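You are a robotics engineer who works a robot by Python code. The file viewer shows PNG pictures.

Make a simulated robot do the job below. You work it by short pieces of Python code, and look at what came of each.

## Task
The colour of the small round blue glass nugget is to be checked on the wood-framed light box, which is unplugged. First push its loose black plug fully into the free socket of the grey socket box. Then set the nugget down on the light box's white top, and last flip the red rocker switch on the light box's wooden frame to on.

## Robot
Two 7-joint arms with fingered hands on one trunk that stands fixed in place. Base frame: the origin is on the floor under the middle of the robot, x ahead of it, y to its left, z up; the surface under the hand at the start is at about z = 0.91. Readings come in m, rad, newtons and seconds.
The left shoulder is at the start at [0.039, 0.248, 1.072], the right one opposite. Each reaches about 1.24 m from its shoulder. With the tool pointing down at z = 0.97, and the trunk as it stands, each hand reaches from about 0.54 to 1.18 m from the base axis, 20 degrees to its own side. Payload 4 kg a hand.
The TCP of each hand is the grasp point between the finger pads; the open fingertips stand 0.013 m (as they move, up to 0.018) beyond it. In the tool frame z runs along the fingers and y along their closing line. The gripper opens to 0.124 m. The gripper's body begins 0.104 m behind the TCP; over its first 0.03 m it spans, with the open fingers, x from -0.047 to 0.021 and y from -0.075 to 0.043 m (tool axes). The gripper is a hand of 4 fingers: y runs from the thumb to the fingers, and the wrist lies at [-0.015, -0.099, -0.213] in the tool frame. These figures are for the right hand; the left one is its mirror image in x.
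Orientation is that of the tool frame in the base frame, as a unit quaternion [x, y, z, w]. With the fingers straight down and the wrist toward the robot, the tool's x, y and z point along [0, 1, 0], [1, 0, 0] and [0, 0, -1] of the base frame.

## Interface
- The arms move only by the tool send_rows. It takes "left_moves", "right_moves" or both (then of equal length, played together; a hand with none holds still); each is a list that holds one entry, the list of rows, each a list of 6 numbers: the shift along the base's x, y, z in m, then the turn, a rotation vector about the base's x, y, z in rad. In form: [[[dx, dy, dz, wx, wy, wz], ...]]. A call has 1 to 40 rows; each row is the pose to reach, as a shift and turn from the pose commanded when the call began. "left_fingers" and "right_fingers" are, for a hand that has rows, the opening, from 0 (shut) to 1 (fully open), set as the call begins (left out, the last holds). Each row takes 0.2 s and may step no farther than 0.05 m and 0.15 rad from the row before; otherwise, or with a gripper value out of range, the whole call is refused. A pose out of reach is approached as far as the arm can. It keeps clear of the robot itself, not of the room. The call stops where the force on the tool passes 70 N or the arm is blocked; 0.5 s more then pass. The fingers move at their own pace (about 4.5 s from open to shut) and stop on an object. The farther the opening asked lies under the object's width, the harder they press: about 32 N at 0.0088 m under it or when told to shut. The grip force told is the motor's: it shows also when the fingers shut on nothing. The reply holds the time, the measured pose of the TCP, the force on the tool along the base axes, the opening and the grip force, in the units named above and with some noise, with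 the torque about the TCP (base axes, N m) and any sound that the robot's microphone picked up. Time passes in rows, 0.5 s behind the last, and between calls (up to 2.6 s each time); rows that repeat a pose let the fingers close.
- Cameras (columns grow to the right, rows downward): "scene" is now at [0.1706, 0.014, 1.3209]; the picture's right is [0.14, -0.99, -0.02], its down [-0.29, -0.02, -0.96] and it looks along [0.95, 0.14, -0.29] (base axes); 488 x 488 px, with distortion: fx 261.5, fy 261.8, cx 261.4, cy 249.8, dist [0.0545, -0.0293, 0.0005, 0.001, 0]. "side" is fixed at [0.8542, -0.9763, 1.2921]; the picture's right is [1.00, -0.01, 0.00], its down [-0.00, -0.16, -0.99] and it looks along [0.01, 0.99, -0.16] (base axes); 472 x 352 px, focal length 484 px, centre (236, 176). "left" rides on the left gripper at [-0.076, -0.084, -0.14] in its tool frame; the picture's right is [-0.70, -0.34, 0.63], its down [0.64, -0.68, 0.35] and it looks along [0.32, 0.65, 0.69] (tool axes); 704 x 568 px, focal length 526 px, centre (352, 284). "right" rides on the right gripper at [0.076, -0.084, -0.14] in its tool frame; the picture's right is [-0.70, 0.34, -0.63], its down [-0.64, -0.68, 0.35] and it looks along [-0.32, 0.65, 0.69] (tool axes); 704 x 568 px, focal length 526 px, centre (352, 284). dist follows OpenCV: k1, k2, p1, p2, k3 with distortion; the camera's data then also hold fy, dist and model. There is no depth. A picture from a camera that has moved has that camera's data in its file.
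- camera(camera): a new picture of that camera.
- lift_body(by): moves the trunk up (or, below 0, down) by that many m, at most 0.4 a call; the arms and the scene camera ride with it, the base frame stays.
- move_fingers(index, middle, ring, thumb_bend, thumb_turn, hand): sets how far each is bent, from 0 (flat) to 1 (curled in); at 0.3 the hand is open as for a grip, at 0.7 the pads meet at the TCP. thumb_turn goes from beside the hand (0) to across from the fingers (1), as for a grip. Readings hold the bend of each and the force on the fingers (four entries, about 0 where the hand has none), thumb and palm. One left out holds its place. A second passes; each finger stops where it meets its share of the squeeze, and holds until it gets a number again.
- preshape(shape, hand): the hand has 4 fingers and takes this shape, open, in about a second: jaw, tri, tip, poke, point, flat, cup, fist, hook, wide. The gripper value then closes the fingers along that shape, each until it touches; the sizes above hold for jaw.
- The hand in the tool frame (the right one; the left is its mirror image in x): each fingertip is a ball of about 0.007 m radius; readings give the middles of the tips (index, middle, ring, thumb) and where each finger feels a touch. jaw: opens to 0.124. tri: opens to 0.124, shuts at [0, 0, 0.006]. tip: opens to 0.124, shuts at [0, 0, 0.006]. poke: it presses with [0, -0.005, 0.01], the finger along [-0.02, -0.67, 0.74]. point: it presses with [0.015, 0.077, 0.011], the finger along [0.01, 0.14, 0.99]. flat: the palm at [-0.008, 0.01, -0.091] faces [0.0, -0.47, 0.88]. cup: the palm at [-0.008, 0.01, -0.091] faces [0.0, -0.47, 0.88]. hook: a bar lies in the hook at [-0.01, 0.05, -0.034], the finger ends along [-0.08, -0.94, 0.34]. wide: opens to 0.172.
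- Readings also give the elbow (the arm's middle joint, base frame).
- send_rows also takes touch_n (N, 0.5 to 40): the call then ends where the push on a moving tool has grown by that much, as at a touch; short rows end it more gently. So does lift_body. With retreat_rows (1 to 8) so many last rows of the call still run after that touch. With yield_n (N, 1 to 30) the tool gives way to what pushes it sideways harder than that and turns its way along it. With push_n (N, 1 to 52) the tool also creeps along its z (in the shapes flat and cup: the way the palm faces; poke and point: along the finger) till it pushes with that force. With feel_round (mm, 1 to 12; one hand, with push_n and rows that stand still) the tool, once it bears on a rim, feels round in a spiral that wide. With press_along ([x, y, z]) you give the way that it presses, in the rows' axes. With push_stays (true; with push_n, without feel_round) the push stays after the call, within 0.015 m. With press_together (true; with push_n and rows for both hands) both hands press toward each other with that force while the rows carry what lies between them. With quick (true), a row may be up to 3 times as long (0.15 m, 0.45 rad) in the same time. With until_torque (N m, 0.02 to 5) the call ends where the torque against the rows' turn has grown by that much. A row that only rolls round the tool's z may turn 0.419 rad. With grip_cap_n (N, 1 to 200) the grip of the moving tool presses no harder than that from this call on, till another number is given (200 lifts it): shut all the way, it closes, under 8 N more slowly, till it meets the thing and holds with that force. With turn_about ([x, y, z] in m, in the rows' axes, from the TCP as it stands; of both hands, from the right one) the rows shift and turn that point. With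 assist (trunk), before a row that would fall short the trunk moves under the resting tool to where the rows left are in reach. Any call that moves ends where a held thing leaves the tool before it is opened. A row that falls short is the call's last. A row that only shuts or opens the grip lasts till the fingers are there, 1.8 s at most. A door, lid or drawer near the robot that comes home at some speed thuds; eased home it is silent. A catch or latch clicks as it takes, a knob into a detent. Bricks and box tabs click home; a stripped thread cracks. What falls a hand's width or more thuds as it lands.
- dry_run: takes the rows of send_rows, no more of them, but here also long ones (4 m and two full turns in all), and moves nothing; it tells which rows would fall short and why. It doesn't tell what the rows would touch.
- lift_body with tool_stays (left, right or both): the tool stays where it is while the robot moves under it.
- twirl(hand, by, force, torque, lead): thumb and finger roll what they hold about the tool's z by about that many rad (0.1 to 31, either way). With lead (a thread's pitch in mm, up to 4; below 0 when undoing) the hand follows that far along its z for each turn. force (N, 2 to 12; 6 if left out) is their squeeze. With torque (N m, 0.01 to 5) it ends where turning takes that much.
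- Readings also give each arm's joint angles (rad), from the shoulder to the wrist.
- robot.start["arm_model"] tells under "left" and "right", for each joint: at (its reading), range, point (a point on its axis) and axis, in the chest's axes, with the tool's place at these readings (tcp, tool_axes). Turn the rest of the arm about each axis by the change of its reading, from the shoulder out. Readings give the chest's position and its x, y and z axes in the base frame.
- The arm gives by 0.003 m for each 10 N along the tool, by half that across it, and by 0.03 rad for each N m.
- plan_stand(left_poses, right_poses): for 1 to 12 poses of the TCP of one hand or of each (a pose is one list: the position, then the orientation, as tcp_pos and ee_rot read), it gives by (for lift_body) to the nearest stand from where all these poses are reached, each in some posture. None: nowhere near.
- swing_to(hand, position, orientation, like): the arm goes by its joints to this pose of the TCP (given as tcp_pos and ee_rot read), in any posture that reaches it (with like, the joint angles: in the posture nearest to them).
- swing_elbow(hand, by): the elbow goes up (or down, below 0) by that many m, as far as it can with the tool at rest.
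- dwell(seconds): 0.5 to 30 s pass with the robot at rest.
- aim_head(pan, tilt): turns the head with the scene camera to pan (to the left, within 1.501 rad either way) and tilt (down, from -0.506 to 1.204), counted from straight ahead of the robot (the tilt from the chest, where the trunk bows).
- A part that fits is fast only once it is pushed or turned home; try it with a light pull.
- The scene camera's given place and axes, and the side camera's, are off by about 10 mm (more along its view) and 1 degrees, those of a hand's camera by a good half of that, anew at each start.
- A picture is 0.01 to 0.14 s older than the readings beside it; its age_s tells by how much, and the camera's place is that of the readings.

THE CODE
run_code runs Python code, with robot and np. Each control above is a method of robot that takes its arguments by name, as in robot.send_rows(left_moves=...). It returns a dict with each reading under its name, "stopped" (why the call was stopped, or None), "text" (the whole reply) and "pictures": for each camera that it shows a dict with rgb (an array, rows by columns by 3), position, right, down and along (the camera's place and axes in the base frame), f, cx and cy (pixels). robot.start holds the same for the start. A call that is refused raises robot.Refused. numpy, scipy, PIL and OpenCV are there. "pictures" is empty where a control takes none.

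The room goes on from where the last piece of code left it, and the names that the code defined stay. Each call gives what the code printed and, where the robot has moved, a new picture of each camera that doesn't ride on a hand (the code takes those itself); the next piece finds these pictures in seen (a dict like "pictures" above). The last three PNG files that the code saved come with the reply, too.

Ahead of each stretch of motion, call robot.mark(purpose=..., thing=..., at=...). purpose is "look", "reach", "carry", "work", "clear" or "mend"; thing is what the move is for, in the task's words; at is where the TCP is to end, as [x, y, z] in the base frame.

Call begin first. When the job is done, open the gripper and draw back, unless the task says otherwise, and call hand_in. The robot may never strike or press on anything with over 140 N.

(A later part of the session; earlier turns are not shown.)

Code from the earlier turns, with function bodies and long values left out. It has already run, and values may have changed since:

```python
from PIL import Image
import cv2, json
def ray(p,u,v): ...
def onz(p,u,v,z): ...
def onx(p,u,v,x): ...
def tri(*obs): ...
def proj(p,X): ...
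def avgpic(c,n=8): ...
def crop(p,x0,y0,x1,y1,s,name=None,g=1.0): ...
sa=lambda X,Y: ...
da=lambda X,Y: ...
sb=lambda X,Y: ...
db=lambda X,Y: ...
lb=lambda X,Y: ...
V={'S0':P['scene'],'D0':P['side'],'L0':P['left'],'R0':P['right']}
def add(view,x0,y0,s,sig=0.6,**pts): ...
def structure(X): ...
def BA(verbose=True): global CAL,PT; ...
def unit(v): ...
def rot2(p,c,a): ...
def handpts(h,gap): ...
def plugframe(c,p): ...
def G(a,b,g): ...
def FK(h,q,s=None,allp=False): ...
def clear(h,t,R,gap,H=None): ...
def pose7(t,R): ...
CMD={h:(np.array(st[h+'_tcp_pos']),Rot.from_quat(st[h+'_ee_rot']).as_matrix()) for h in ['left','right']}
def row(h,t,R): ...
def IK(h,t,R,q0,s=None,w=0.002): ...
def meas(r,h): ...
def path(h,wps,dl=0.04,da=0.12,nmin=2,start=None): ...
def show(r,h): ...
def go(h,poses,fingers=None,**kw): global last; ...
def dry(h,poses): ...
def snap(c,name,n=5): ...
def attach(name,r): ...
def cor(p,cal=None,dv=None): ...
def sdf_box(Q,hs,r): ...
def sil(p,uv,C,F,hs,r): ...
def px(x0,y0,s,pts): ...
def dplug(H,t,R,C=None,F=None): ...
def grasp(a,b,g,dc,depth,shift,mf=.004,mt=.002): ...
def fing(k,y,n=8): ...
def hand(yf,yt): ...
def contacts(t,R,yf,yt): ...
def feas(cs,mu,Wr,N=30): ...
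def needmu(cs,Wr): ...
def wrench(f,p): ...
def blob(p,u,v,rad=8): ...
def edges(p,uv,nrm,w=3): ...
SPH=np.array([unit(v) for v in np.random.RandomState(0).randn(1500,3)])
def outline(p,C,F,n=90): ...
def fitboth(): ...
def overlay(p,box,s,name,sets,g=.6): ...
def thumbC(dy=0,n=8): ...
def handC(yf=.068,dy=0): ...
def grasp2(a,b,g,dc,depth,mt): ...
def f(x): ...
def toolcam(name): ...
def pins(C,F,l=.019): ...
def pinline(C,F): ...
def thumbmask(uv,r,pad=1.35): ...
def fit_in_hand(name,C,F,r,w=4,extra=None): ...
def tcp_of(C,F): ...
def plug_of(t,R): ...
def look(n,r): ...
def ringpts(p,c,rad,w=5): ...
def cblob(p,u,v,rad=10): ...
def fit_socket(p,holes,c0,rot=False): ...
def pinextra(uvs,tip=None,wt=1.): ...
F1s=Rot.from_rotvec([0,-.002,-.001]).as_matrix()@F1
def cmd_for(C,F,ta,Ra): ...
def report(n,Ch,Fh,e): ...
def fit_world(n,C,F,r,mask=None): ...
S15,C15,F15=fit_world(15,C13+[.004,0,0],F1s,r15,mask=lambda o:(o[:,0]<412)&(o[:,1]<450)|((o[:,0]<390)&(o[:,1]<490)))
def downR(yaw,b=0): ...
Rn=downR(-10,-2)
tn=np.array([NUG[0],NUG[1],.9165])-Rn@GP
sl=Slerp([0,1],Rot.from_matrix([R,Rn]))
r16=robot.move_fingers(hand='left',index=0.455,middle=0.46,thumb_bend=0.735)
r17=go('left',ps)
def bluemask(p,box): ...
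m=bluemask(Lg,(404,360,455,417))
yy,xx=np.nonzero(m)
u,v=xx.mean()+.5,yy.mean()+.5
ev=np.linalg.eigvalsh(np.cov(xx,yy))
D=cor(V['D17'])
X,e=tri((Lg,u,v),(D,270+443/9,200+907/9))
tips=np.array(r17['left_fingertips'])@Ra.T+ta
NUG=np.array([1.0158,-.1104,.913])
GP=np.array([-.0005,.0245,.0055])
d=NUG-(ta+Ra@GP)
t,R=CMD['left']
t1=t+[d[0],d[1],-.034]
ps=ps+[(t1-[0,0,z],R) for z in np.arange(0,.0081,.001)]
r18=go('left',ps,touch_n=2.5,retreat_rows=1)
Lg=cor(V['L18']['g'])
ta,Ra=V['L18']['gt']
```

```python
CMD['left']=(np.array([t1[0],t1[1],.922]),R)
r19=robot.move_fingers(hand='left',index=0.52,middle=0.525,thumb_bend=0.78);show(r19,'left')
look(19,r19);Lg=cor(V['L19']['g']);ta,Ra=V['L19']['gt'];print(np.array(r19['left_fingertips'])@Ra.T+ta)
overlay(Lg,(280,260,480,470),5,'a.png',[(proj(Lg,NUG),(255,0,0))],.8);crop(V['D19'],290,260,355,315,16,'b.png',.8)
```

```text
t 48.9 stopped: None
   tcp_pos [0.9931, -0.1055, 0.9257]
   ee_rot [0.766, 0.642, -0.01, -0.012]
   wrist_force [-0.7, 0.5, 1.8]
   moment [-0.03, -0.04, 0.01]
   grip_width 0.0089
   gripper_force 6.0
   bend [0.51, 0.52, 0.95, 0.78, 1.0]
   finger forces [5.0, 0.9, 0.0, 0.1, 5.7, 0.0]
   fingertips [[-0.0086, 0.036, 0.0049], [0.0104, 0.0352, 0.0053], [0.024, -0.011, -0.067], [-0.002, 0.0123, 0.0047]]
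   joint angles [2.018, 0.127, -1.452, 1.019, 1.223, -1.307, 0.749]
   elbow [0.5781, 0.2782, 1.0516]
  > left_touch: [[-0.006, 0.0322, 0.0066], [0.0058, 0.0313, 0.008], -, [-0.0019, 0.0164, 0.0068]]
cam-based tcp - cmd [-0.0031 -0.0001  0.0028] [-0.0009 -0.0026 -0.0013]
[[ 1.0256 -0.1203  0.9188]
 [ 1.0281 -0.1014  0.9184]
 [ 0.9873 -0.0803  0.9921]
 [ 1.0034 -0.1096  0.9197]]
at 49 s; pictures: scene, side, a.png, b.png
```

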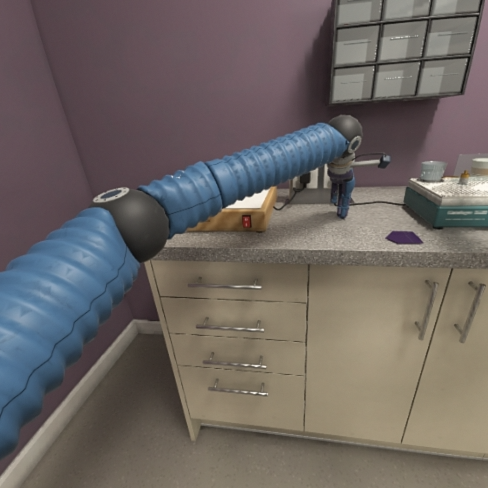

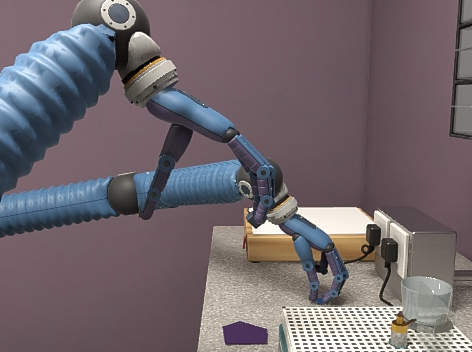

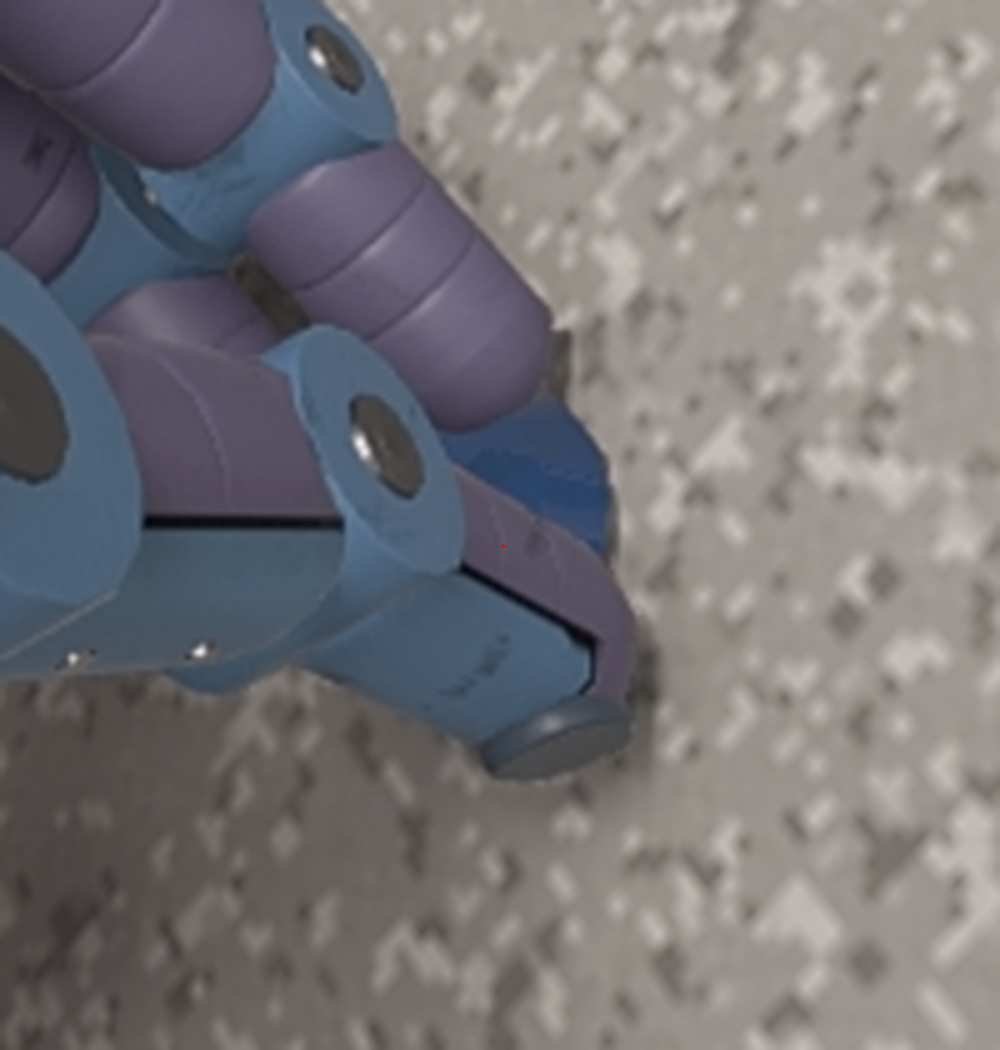

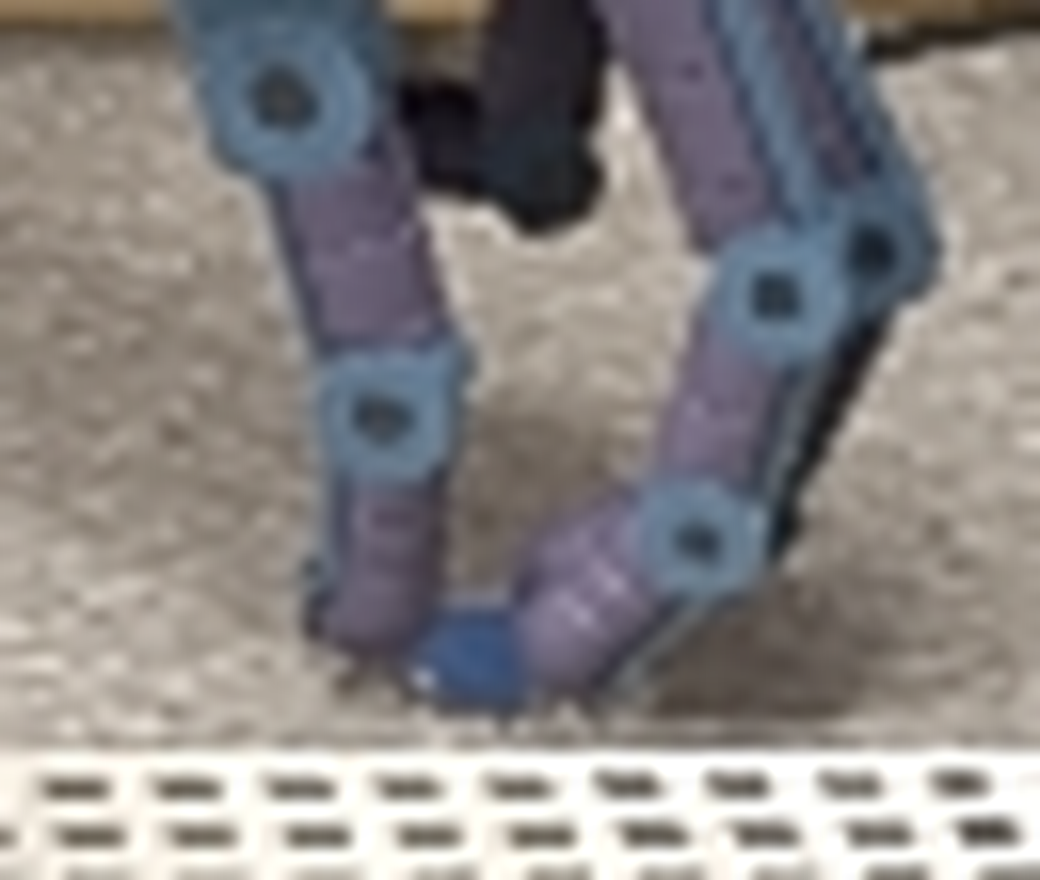

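```python
PLACE=np.array([1.04,.235]);Rpl=downR(0,-2);tpl=np.array([*(PLACE-(Rpl@GP)[:2]),.922+.0675])
robot.mark(purpose='carry',thing='blue glass nugget',at=[float(x) for x in tpl])
t,R=CMD['left']
r20=go('left',[(t+[0,0,z],R) for z in [.0015,.004,.008,.012,.015]])
look(20,r20)
crop(V['L20'],280,260,480,470,5,'a.png',.8);crop(V['D20'],290,260,355,315,16,'b.png',.8)
```

```text
t 50.3 stopped: None
   tcp_pos [0.9927, -0.1057, 0.9399]
   ee_rot [0.766, 0.643, -0.009, -0.013]
   wrist_force [0.2, -0.4, 0.5]
   moment [0.0, 0.01, -0.02]
   grip_width 0.0087
   gripper_force 2.7
   bend [0.53, 0.52, 0.95, 0.84, 1.0]
   finger forces [0.8, 2.6, 0.0, 0.0, 2.0, 0.0]
   fingertips [[-0.0082, 0.0336, 0.0051], [0.0099, 0.034, 0.0059], [0.024, -0.011, -0.067], [-0.0031, 0.0114, 0.0066]]
   joint angles [2.03, 0.119, -1.44, 1.004, 1.229, -1.321, 0.737]
   elbow [0.579, 0.2741, 1.0572]
  > left_touch: [[-0.0052, 0.032, 0.0089], [0.0054, 0.0322, 0.0127], -, [-0.0015, 0.0157, 0.0083]]
  > left joints allow a turn about the tool's z of: [1.396, -1.222]
   err [-0.0023 -0.0003  0.0029] [ 0.0023 -0.0039  0.0003]
cam-based tcp - cmd [-0.0032 -0.0006  0.002 ] [-0.0017 -0.002   0.0004]
at 50 s; pictures: scene, side, a.png, b.png
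```

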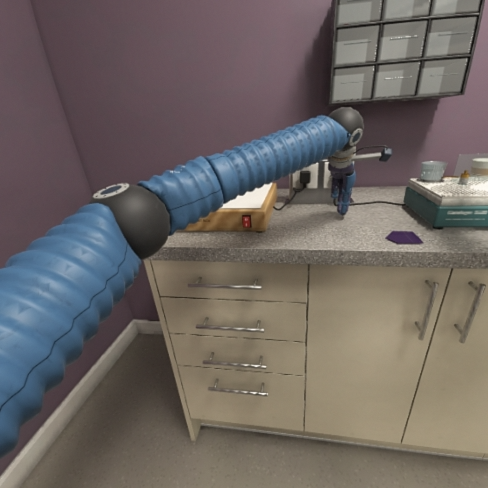

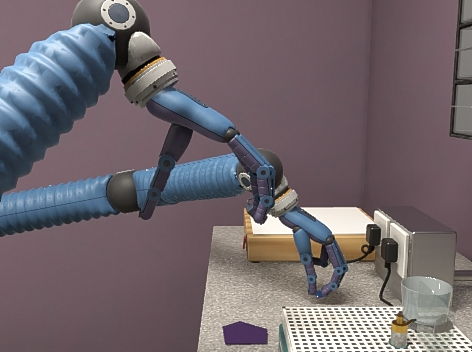

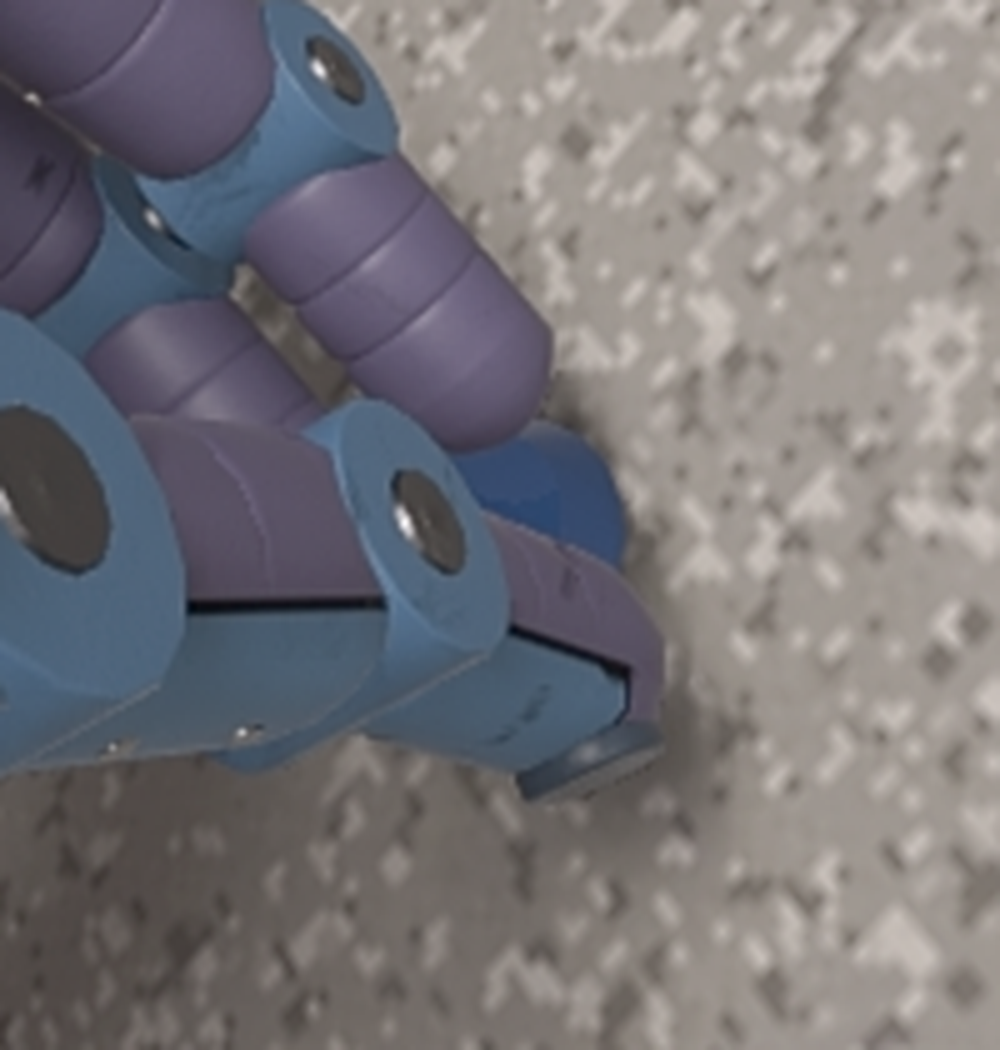

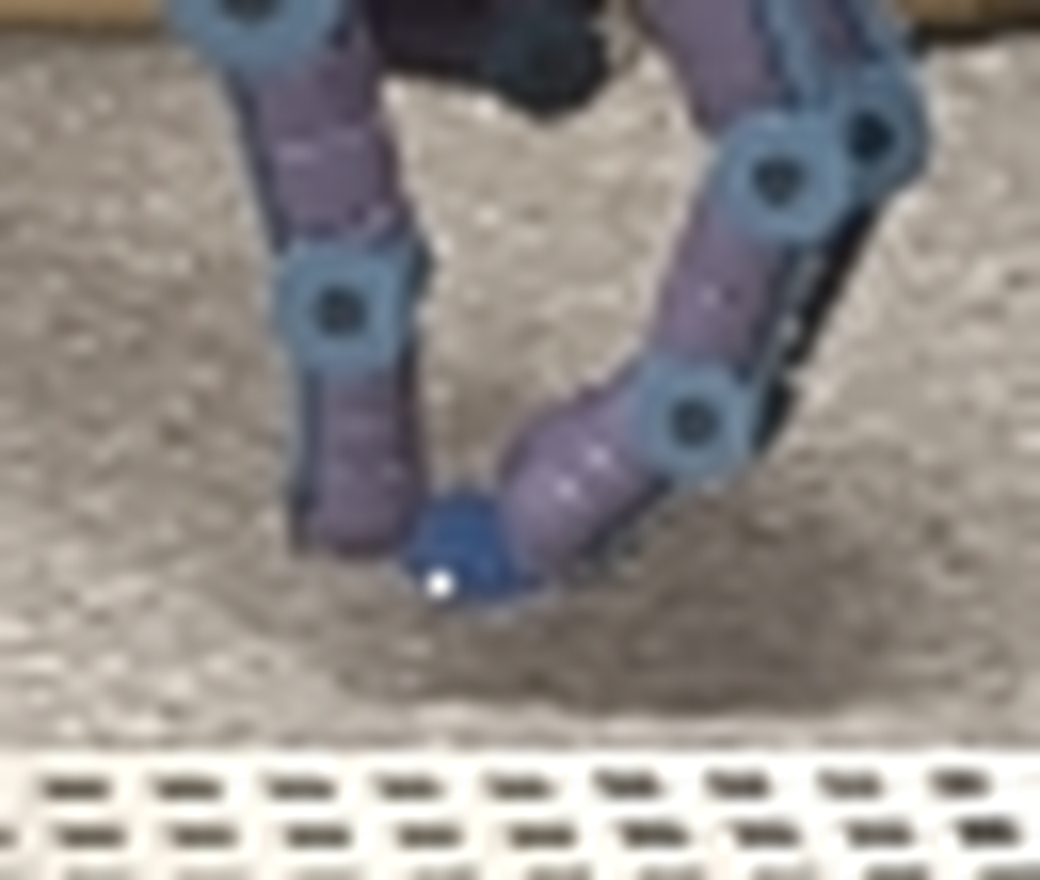

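```python
r21=robot.dwell(seconds=1.0);show(r21,'left')
look(21,r21)
def nugedge(p):
    a=p['rgb'].astype(float);b=np.clip((a[...,2]-a[...,0]-15)/15,0,1)*(a[...,0]<62);k=np.zeros_like(b);k[335:368,372:420]=1;b*=k;yy,xx=np.mgrid[:568,:704]
    return b.sum().round(1),((b*xx).sum()/b.sum()).round(2),((b*yy).sum()/b.sum()).round(2)
for n in [19,20,21]: print(n,nugedge(V['L%d'%n]))
Image.fromarray(np.hstack([np.array(crop(V[k],340,310,430,430,8,None,.8)) for k in['L20','L21']])).save('a.png')
Image.fromarray(np.hstack([np.array(crop(V[k],300,275,340,310,18,None,.8)) for k in['D20','D21']])).save('b.png')
```

```text
t 51.3 stopped: None
   tcp_pos [0.9929, -0.1053, 0.9399]
   ee_rot [0.766, 0.643, -0.009, -0.011]
   wrist_force [0.7, 0.4, -0.1]
   moment [-0.03, 0.0, 0.02]
   grip_width 0.0076
   gripper_force 0.1
   bend [0.52, 0.52, 0.95, 0.77, 1.0]
   finger forces [0.0, 0.0, 0.1, 0.0, 0.0, 0.0]
   fingertips [[-0.0075, 0.0346, 0.0045], [0.0093, 0.0347, 0.0041], [0.024, -0.011, -0.067], [-0.0028, 0.0131, 0.0048]]
   joint angles [2.03, 0.119, -1.44, 1.004, 1.229, -1.321, 0.737]
   elbow [0.579, 0.2741, 1.0572]
cam-based tcp - cmd [-0.003  -0.0003  0.0021] [-0.0019 -0.0024  0.0005]
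19 (np.float64(523.7), np.float64(387.83), np.float64(353.05))
20 (np.float64(523.7), np.float64(388.52), np.float64(356.98))
21 (np.float64(139.1), np.float64(398.51), np.float64(362.14))
at 51 s; pictures: scene, side, a.png, b.png
```

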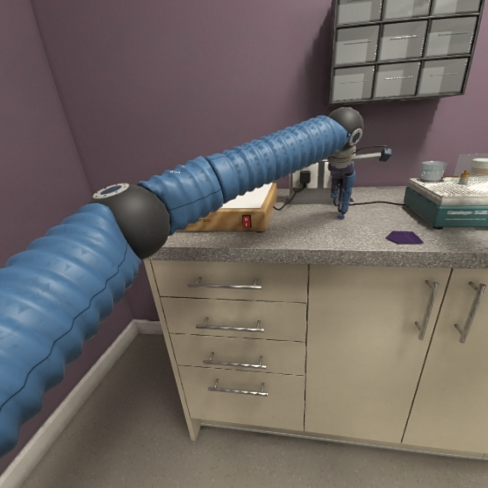

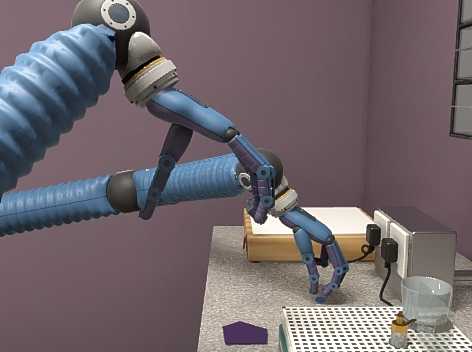

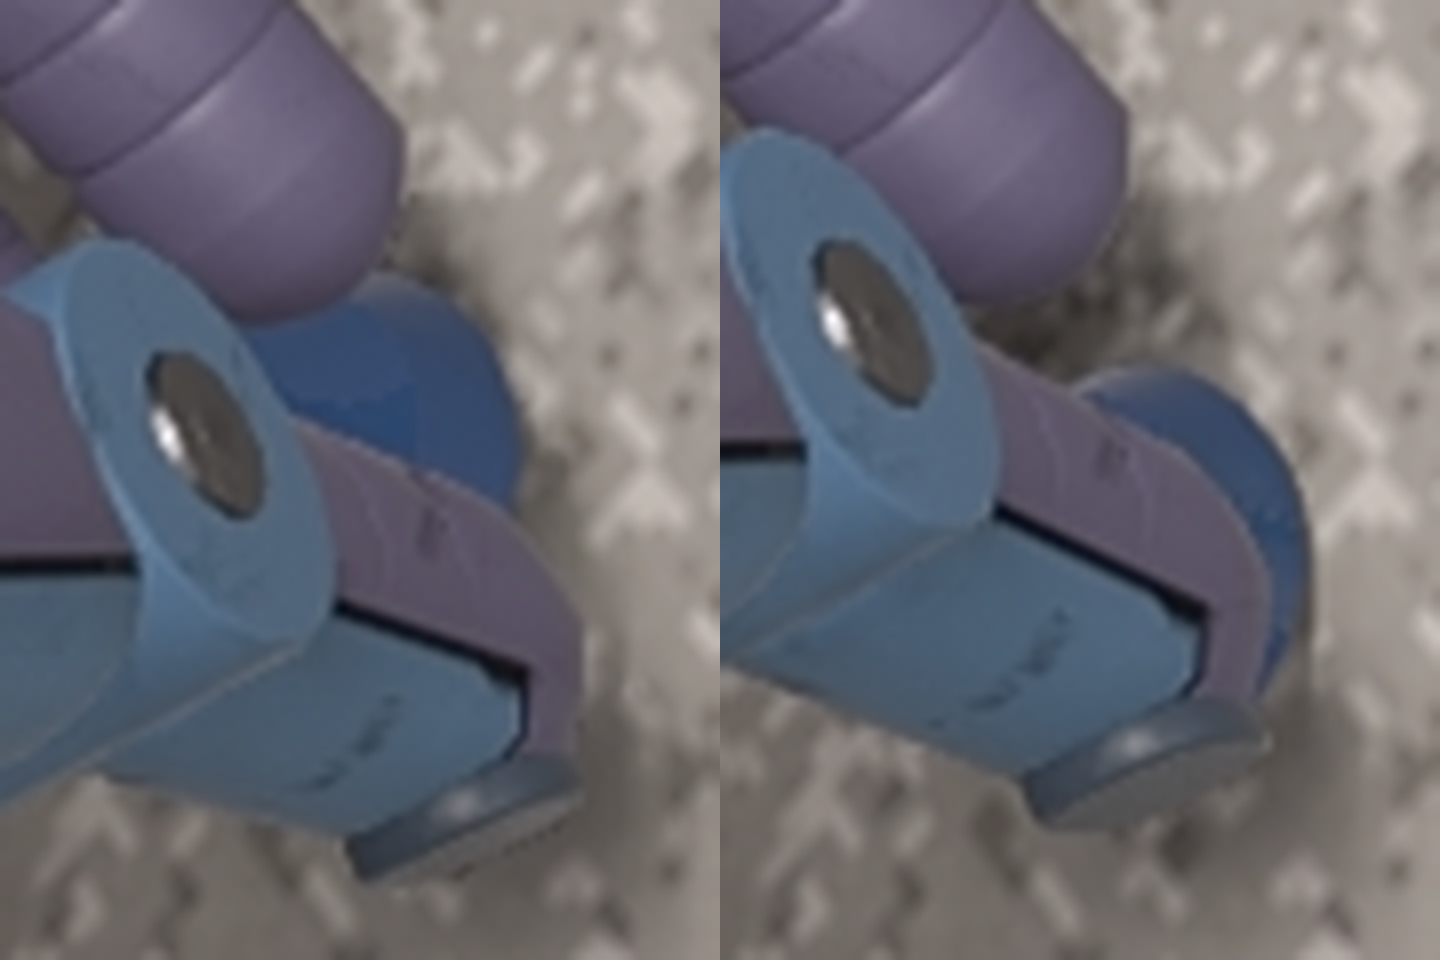

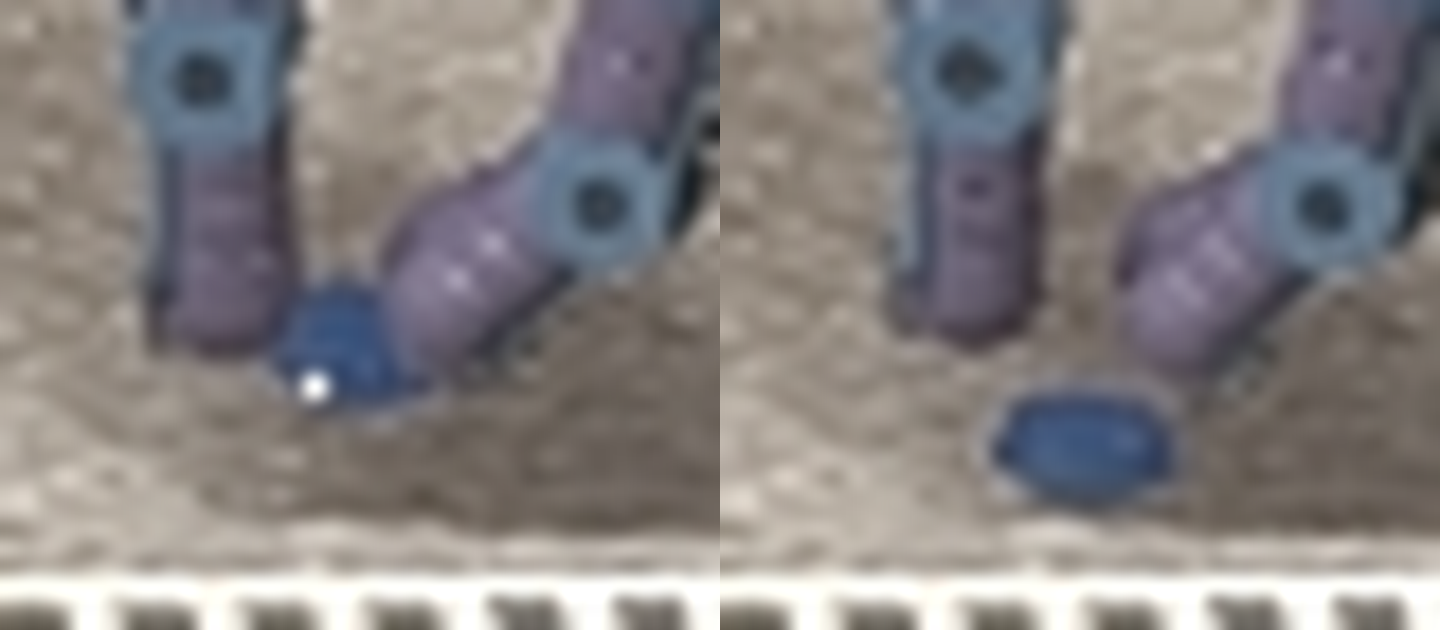

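```python
robot.mark(purpose='mend',thing='blue glass nugget',at=[0.998,-0.106,0.92])
r22=robot.move_fingers(hand='left',index=0.465,middle=0.47,thumb_bend=0.742);show(r22,'left')
look(22,r22);Lg=cor(V['L22']['g']);ta,Ra=V['L22']['gt']
def ell(p,C,a=.0102,b=.0048):
    Q=SPH*[a,a,b]+C;h=cv2.convexHull(proj(p,Q).astype(np.float32))[:,0];return h
def sidecen(p):
    a=p['rgb'].astype(float)[295:307,311:330];w=np.clip(a[...,2]-a[...,0]-5,0,40);yy,xx=np.mgrid[295:307,311:330];return (w*xx).sum()/w.sum()+.5,(w*yy).sum()/w.sum()+.5
print(sidecen(V['D17']),sidecen(V['D22']))
overlay(Lg,(330,300,450,430),9,'a.png',[(ell(Lg,NUG),(255,0,0))],.8)
L17=cor(V['L17']['g']);overlay(L17,(390,350,470,430),9,'b.png',[(ell(L17,NUG),(255,0,0))],.8)
L18=cor(V['L18']['g']);overlay(L18,(330,300,450,430),9,'c.png',[(ell(L18,NUG),(255,0,0))],.8)
```

```text
t 52.3 stopped: None
   tcp_pos [0.9929, -0.1053, 0.9399]
   ee_rot [0.766, 0.643, -0.009, -0.011]
   wrist_force [-0.2, 0.8, -0.3]
   moment [0.0, 0.01, -0.01]
   grip_width 0.0271
   gripper_force 0.0
   bend [0.46, 0.47, 0.95, 0.74, 1.0]
   finger forces [0.0, 0.1, 0.1, 0.1, 0.0, 0.1]
   fingertips [[-0.0085, 0.0436, 0.0054], [0.0084, 0.0426, 0.0037], [0.024, -0.011, -0.067], [-0.001, 0.0031, 0.006]]
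   joint angles [2.03, 0.119, -1.44, 1.004, 1.229, -1.321, 0.737]
   elbow [0.579, 0.2741, 1.0572]
cam-based tcp - cmd [-0.003  -0.0002  0.0019] [-0.0019 -0.0023  0.0005]
(np.float64(319.12011173184356), np.float64(300.88299193047794)) (np.float64(320.2456140350877), np.float64(299.7280701754386))
at 52 s; pictures: scene, side, a.png, b.png, c.png
```

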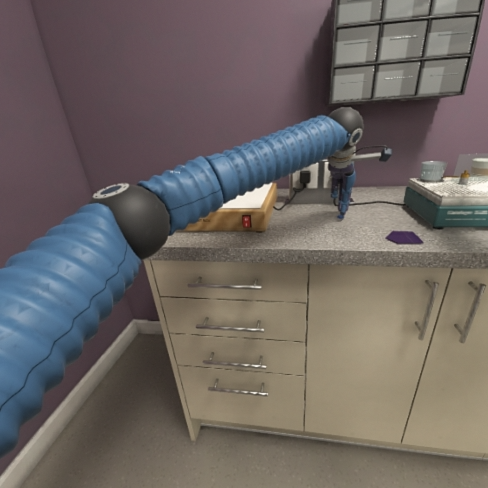

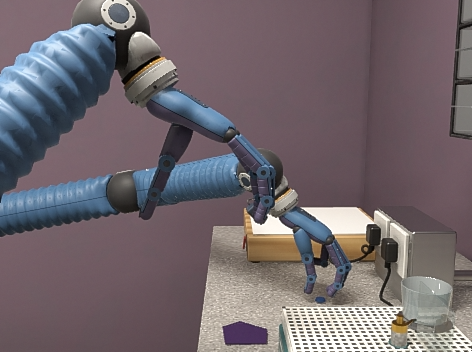

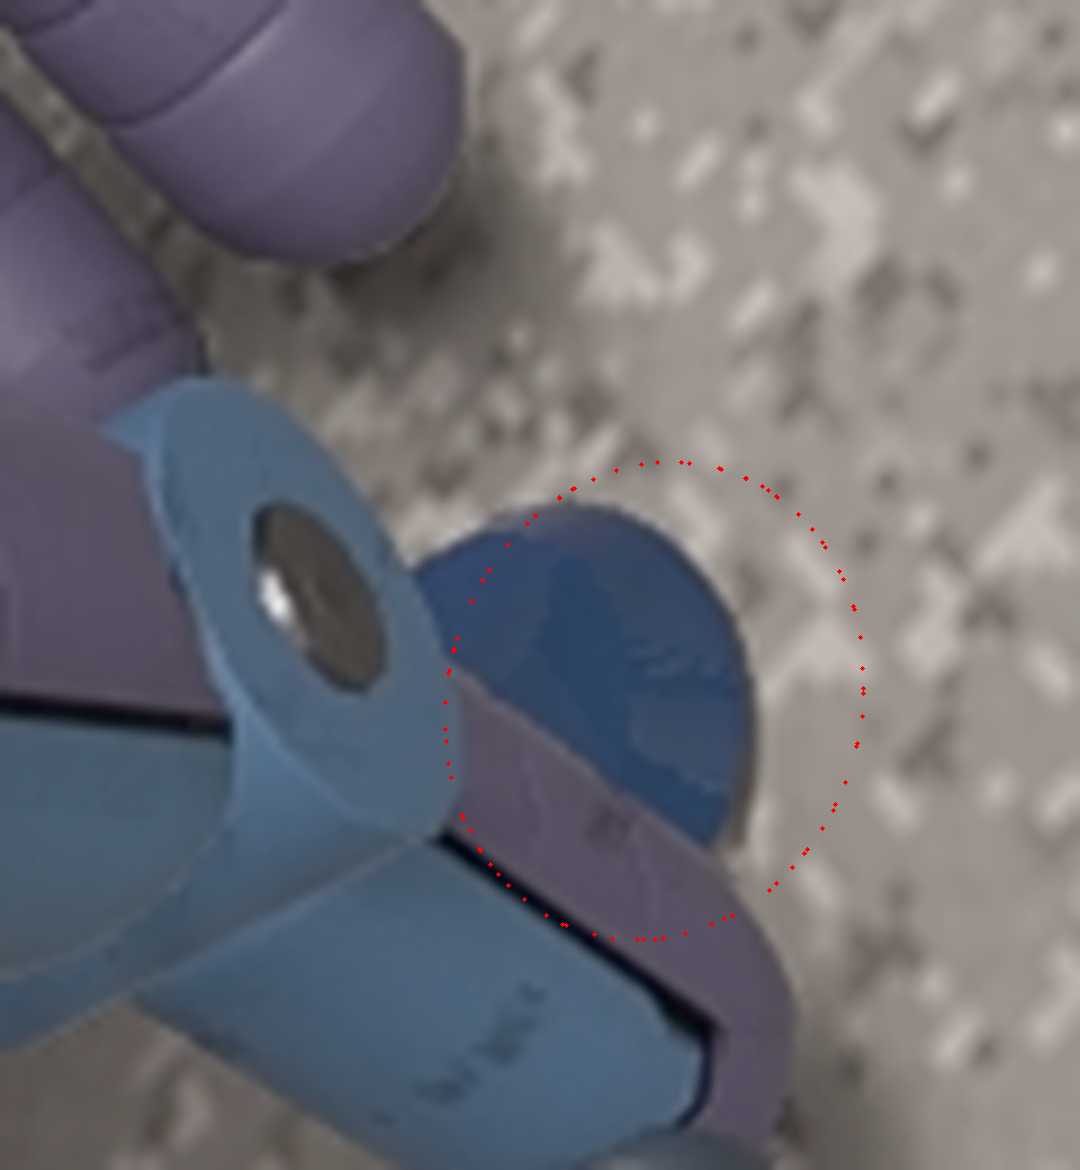

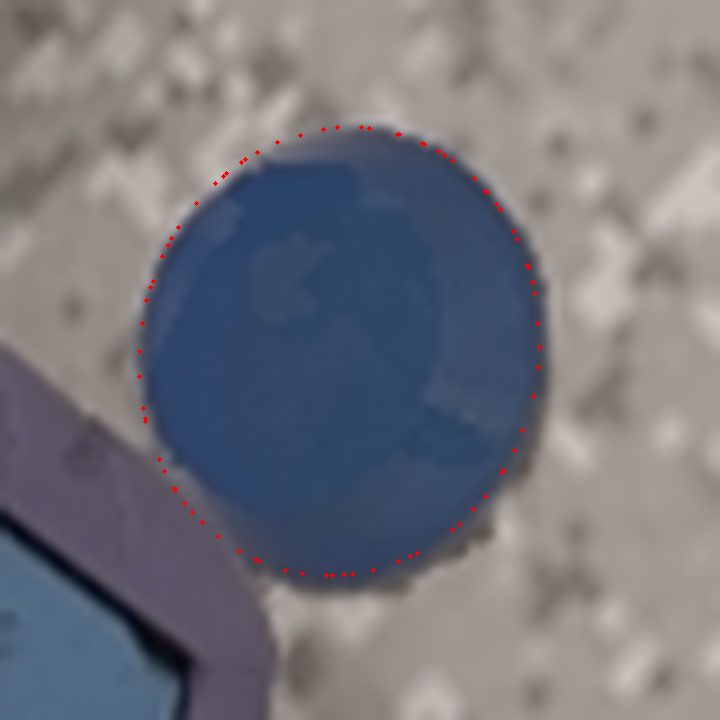

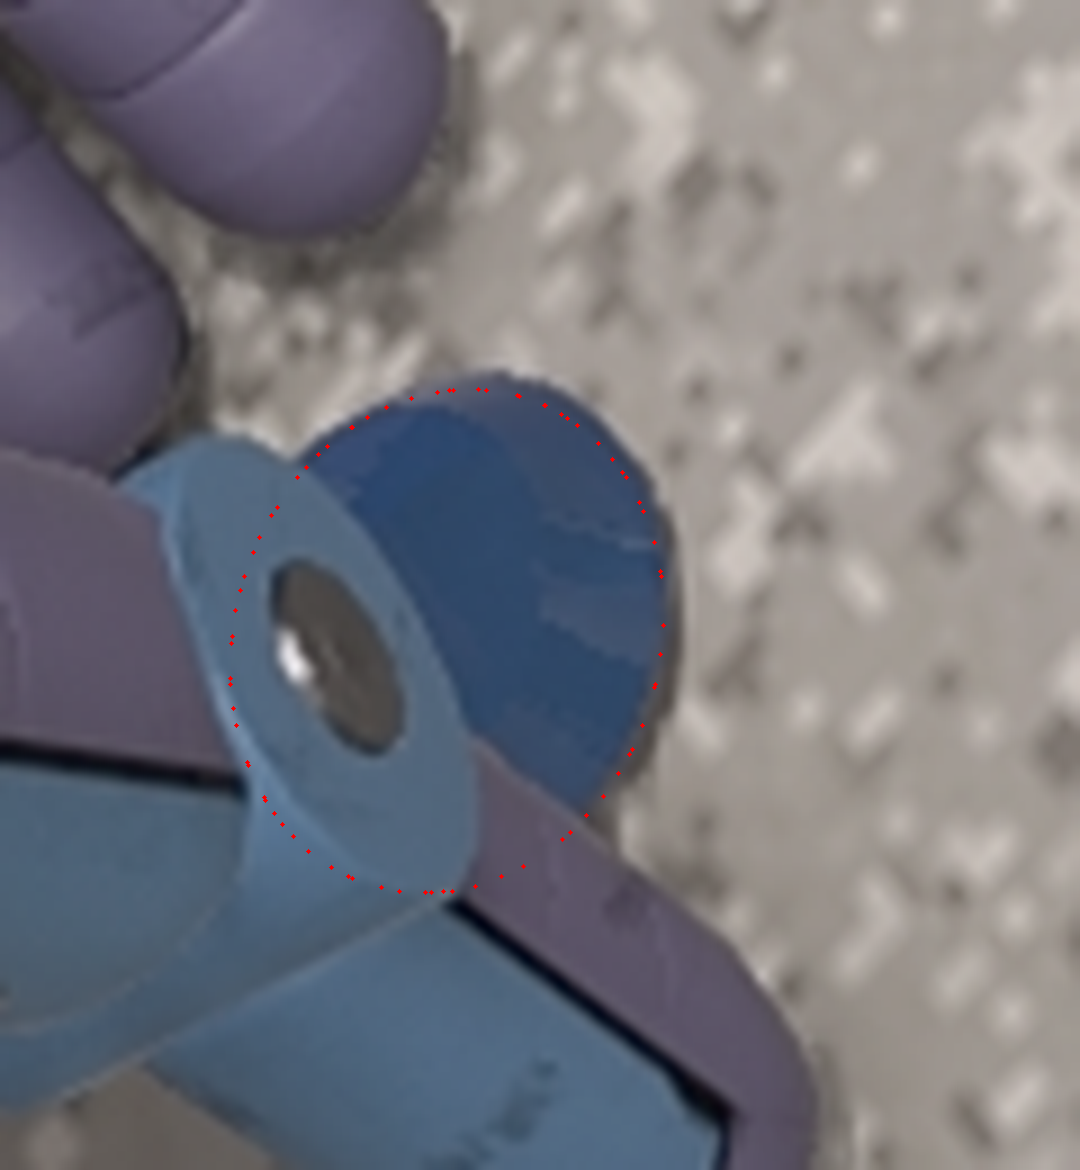

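```python
uv=proj(Lg,NUG)[0]+[-12,4.7];NUG2=onz(Lg,*uv,.913);print(NUG2)
GP=np.array([-.0003,.0225,.0055]);Rn=downR(-10,-1.3)
d=NUG2-(ta+Ra@GP);print(d);t,R=CMD['left'];t1=np.array([t[0]+d[0],t[1]+d[1],.9195])
ps=path('left',[(t1+[0,0,.011],Rn),(t1,Rn)],dl=.0035)
r23=go('left',ps,touch_n=9)
look(23,r23);Lg=cor(V['L23']['g']);ta,Ra=V['L23']['gt'];print(np.array(r23['left_fingertips'])@Ra.T+ta-NUG2)
overlay(Lg,(280,260,480,470),5,'a.png',[(ell(Lg,NUG2),(255,0,0))],.8);crop(V['D23'],290,260,355,315,16,'b.png',.8)
```

```text
[ 1.0185 -0.1054  0.913 ]
[ 0.0046  0.0044 -0.0197]
t 54.2 stopped: None
   tcp_pos [0.9973, -0.1008, 0.9235]
   ee_rot [0.766, 0.643, -0.006, -0.009]
   wrist_force [0.3, 0.3, 2.9]
   moment [-0.05, -0.13, 0.03]
   grip_width 0.0275
   gripper_force 1.1
   bend [0.46, 0.47, 0.95, 0.74, 1.0]
   finger forces [2.4, 0.1, 0.0, 0.0, 0.0, 0.1]
   fingertips [[-0.008, 0.0449, 0.0046], [0.0084, 0.0426, 0.0037], [0.024, -0.011, -0.067], [-0.001, 0.0031, 0.006]]
   joint angles [2.011, 0.129, -1.445, 1.018, 1.208, -1.302, 0.744]
   elbow [0.5799, 0.2794, 1.0456]
  > left_touch: [[-0.0121, 0.0461, 0.0133], -, -, -]
  > left joints allow a turn about the tool's z of: [1.396, -1.222]
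   err [-0.0022  0.0002  0.004 ] [ 0.0021 -0.0016  0.0004]
cam-based tcp - cmd [-0.0023  0.0004  0.0042] [ 0.0025 -0.0017  0.0006]
[[ 0.0215 -0.0108  0.0052]
 [ 0.0221  0.0057  0.0061]
 [-0.0265  0.0299  0.078 ]
 [-0.0184  0.0033  0.0047]]
at 54 s; pictures: scene, side, a.png, b.png
```

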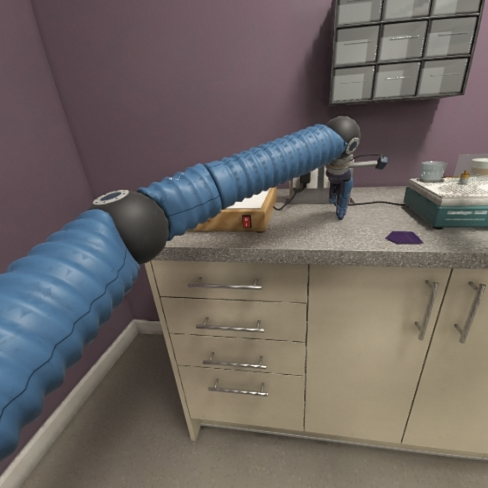

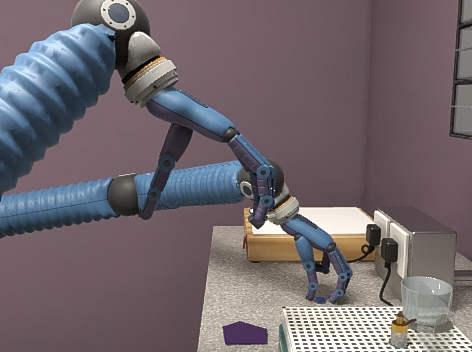

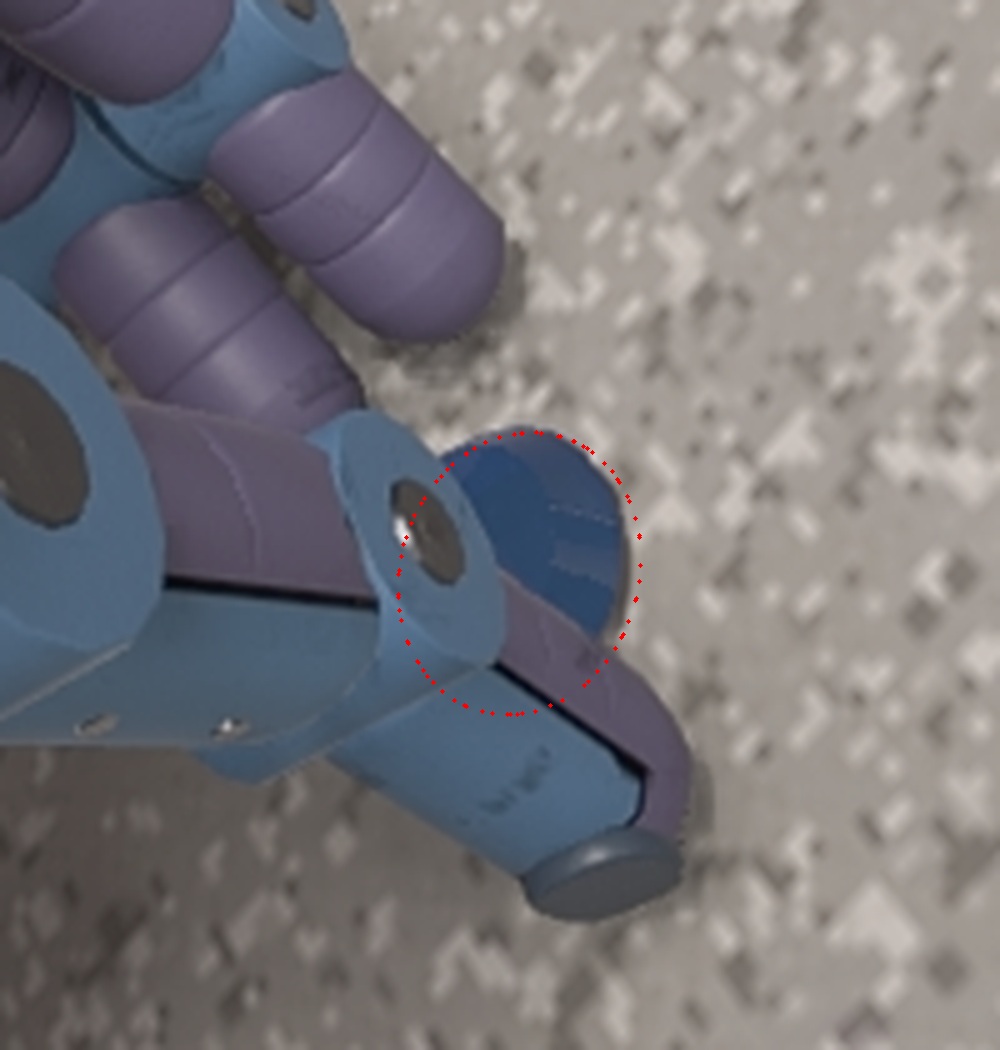

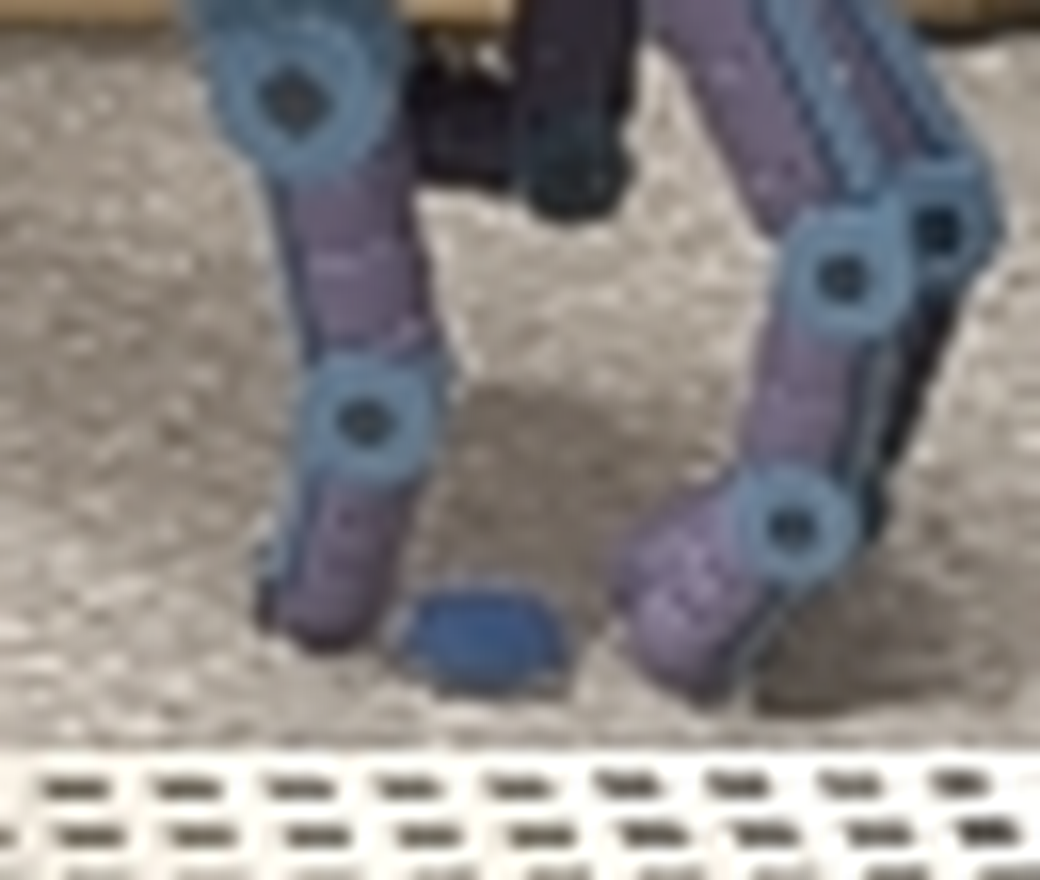

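```python
t,R=CMD['left']
r24=go('left',[(t-[0,0,z],R) for z in [.001,.002,.003,.0035]],touch_n=11)
look(24,r24);Lg=cor(V['L24']['g']);ta,Ra=V['L24']['gt'];print(np.array(r24['left_fingertips'])@Ra.T+ta-NUG2)
overlay(Lg,(280,260,480,470),5,'a.png',[(ell(Lg,NUG2),(255,0,0))],.8);crop(V['D24'],290,260,355,315,16,'b.png',.8)
```

```text
t 55.6 stopped: None
   tcp_pos [0.9988, -0.1006, 0.924]
   ee_rot [0.766, 0.643, -0.004, -0.002]
   wrist_force [0.2, 1.3, 10.1]
   moment [-0.09, -0.33, 0.01]
   grip_width 0.0268
   gripper_force 4.0
   bend [0.47, 0.47, 0.95, 0.73, 1.0]
   finger forces [5.8, 1.8, 0.1, 0.0, 1.4, 0.0]
   fingertips [[-0.0084, 0.0427, 0.0052], [0.0091, 0.0424, 0.0052], [0.024, -0.011, -0.067], [-0.0015, 0.0022, 0.0063]]
   joint angles [2.007, 0.134, -1.443, 1.025, 1.197, -1.292, 0.752]
   elbow [0.5779, 0.2822, 1.0473]
  > left_touch: [[-0.0125, 0.0438, 0.0132], [0.0115, 0.0418, 0.0122], -, [-0.0012, 0.0018, 0.0133]]
  > left joints allow a turn about the tool's z of: [1.396, -1.396]
   err [-0.0007  0.0004  0.008 ] [-0.006  -0.0136  0.0004]
cam-based tcp - cmd [-0.0003 -0.0008  0.0067] [-0.0048 -0.0141  0.002 ]
[[ 0.0214 -0.012   0.0041]
 [ 0.0241  0.0053  0.0041]
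 [-0.0254  0.0292  0.0767]
 [-0.0174  0.0017  0.0034]]
at 56 s; pictures: scene, side, a.png, b.png
```

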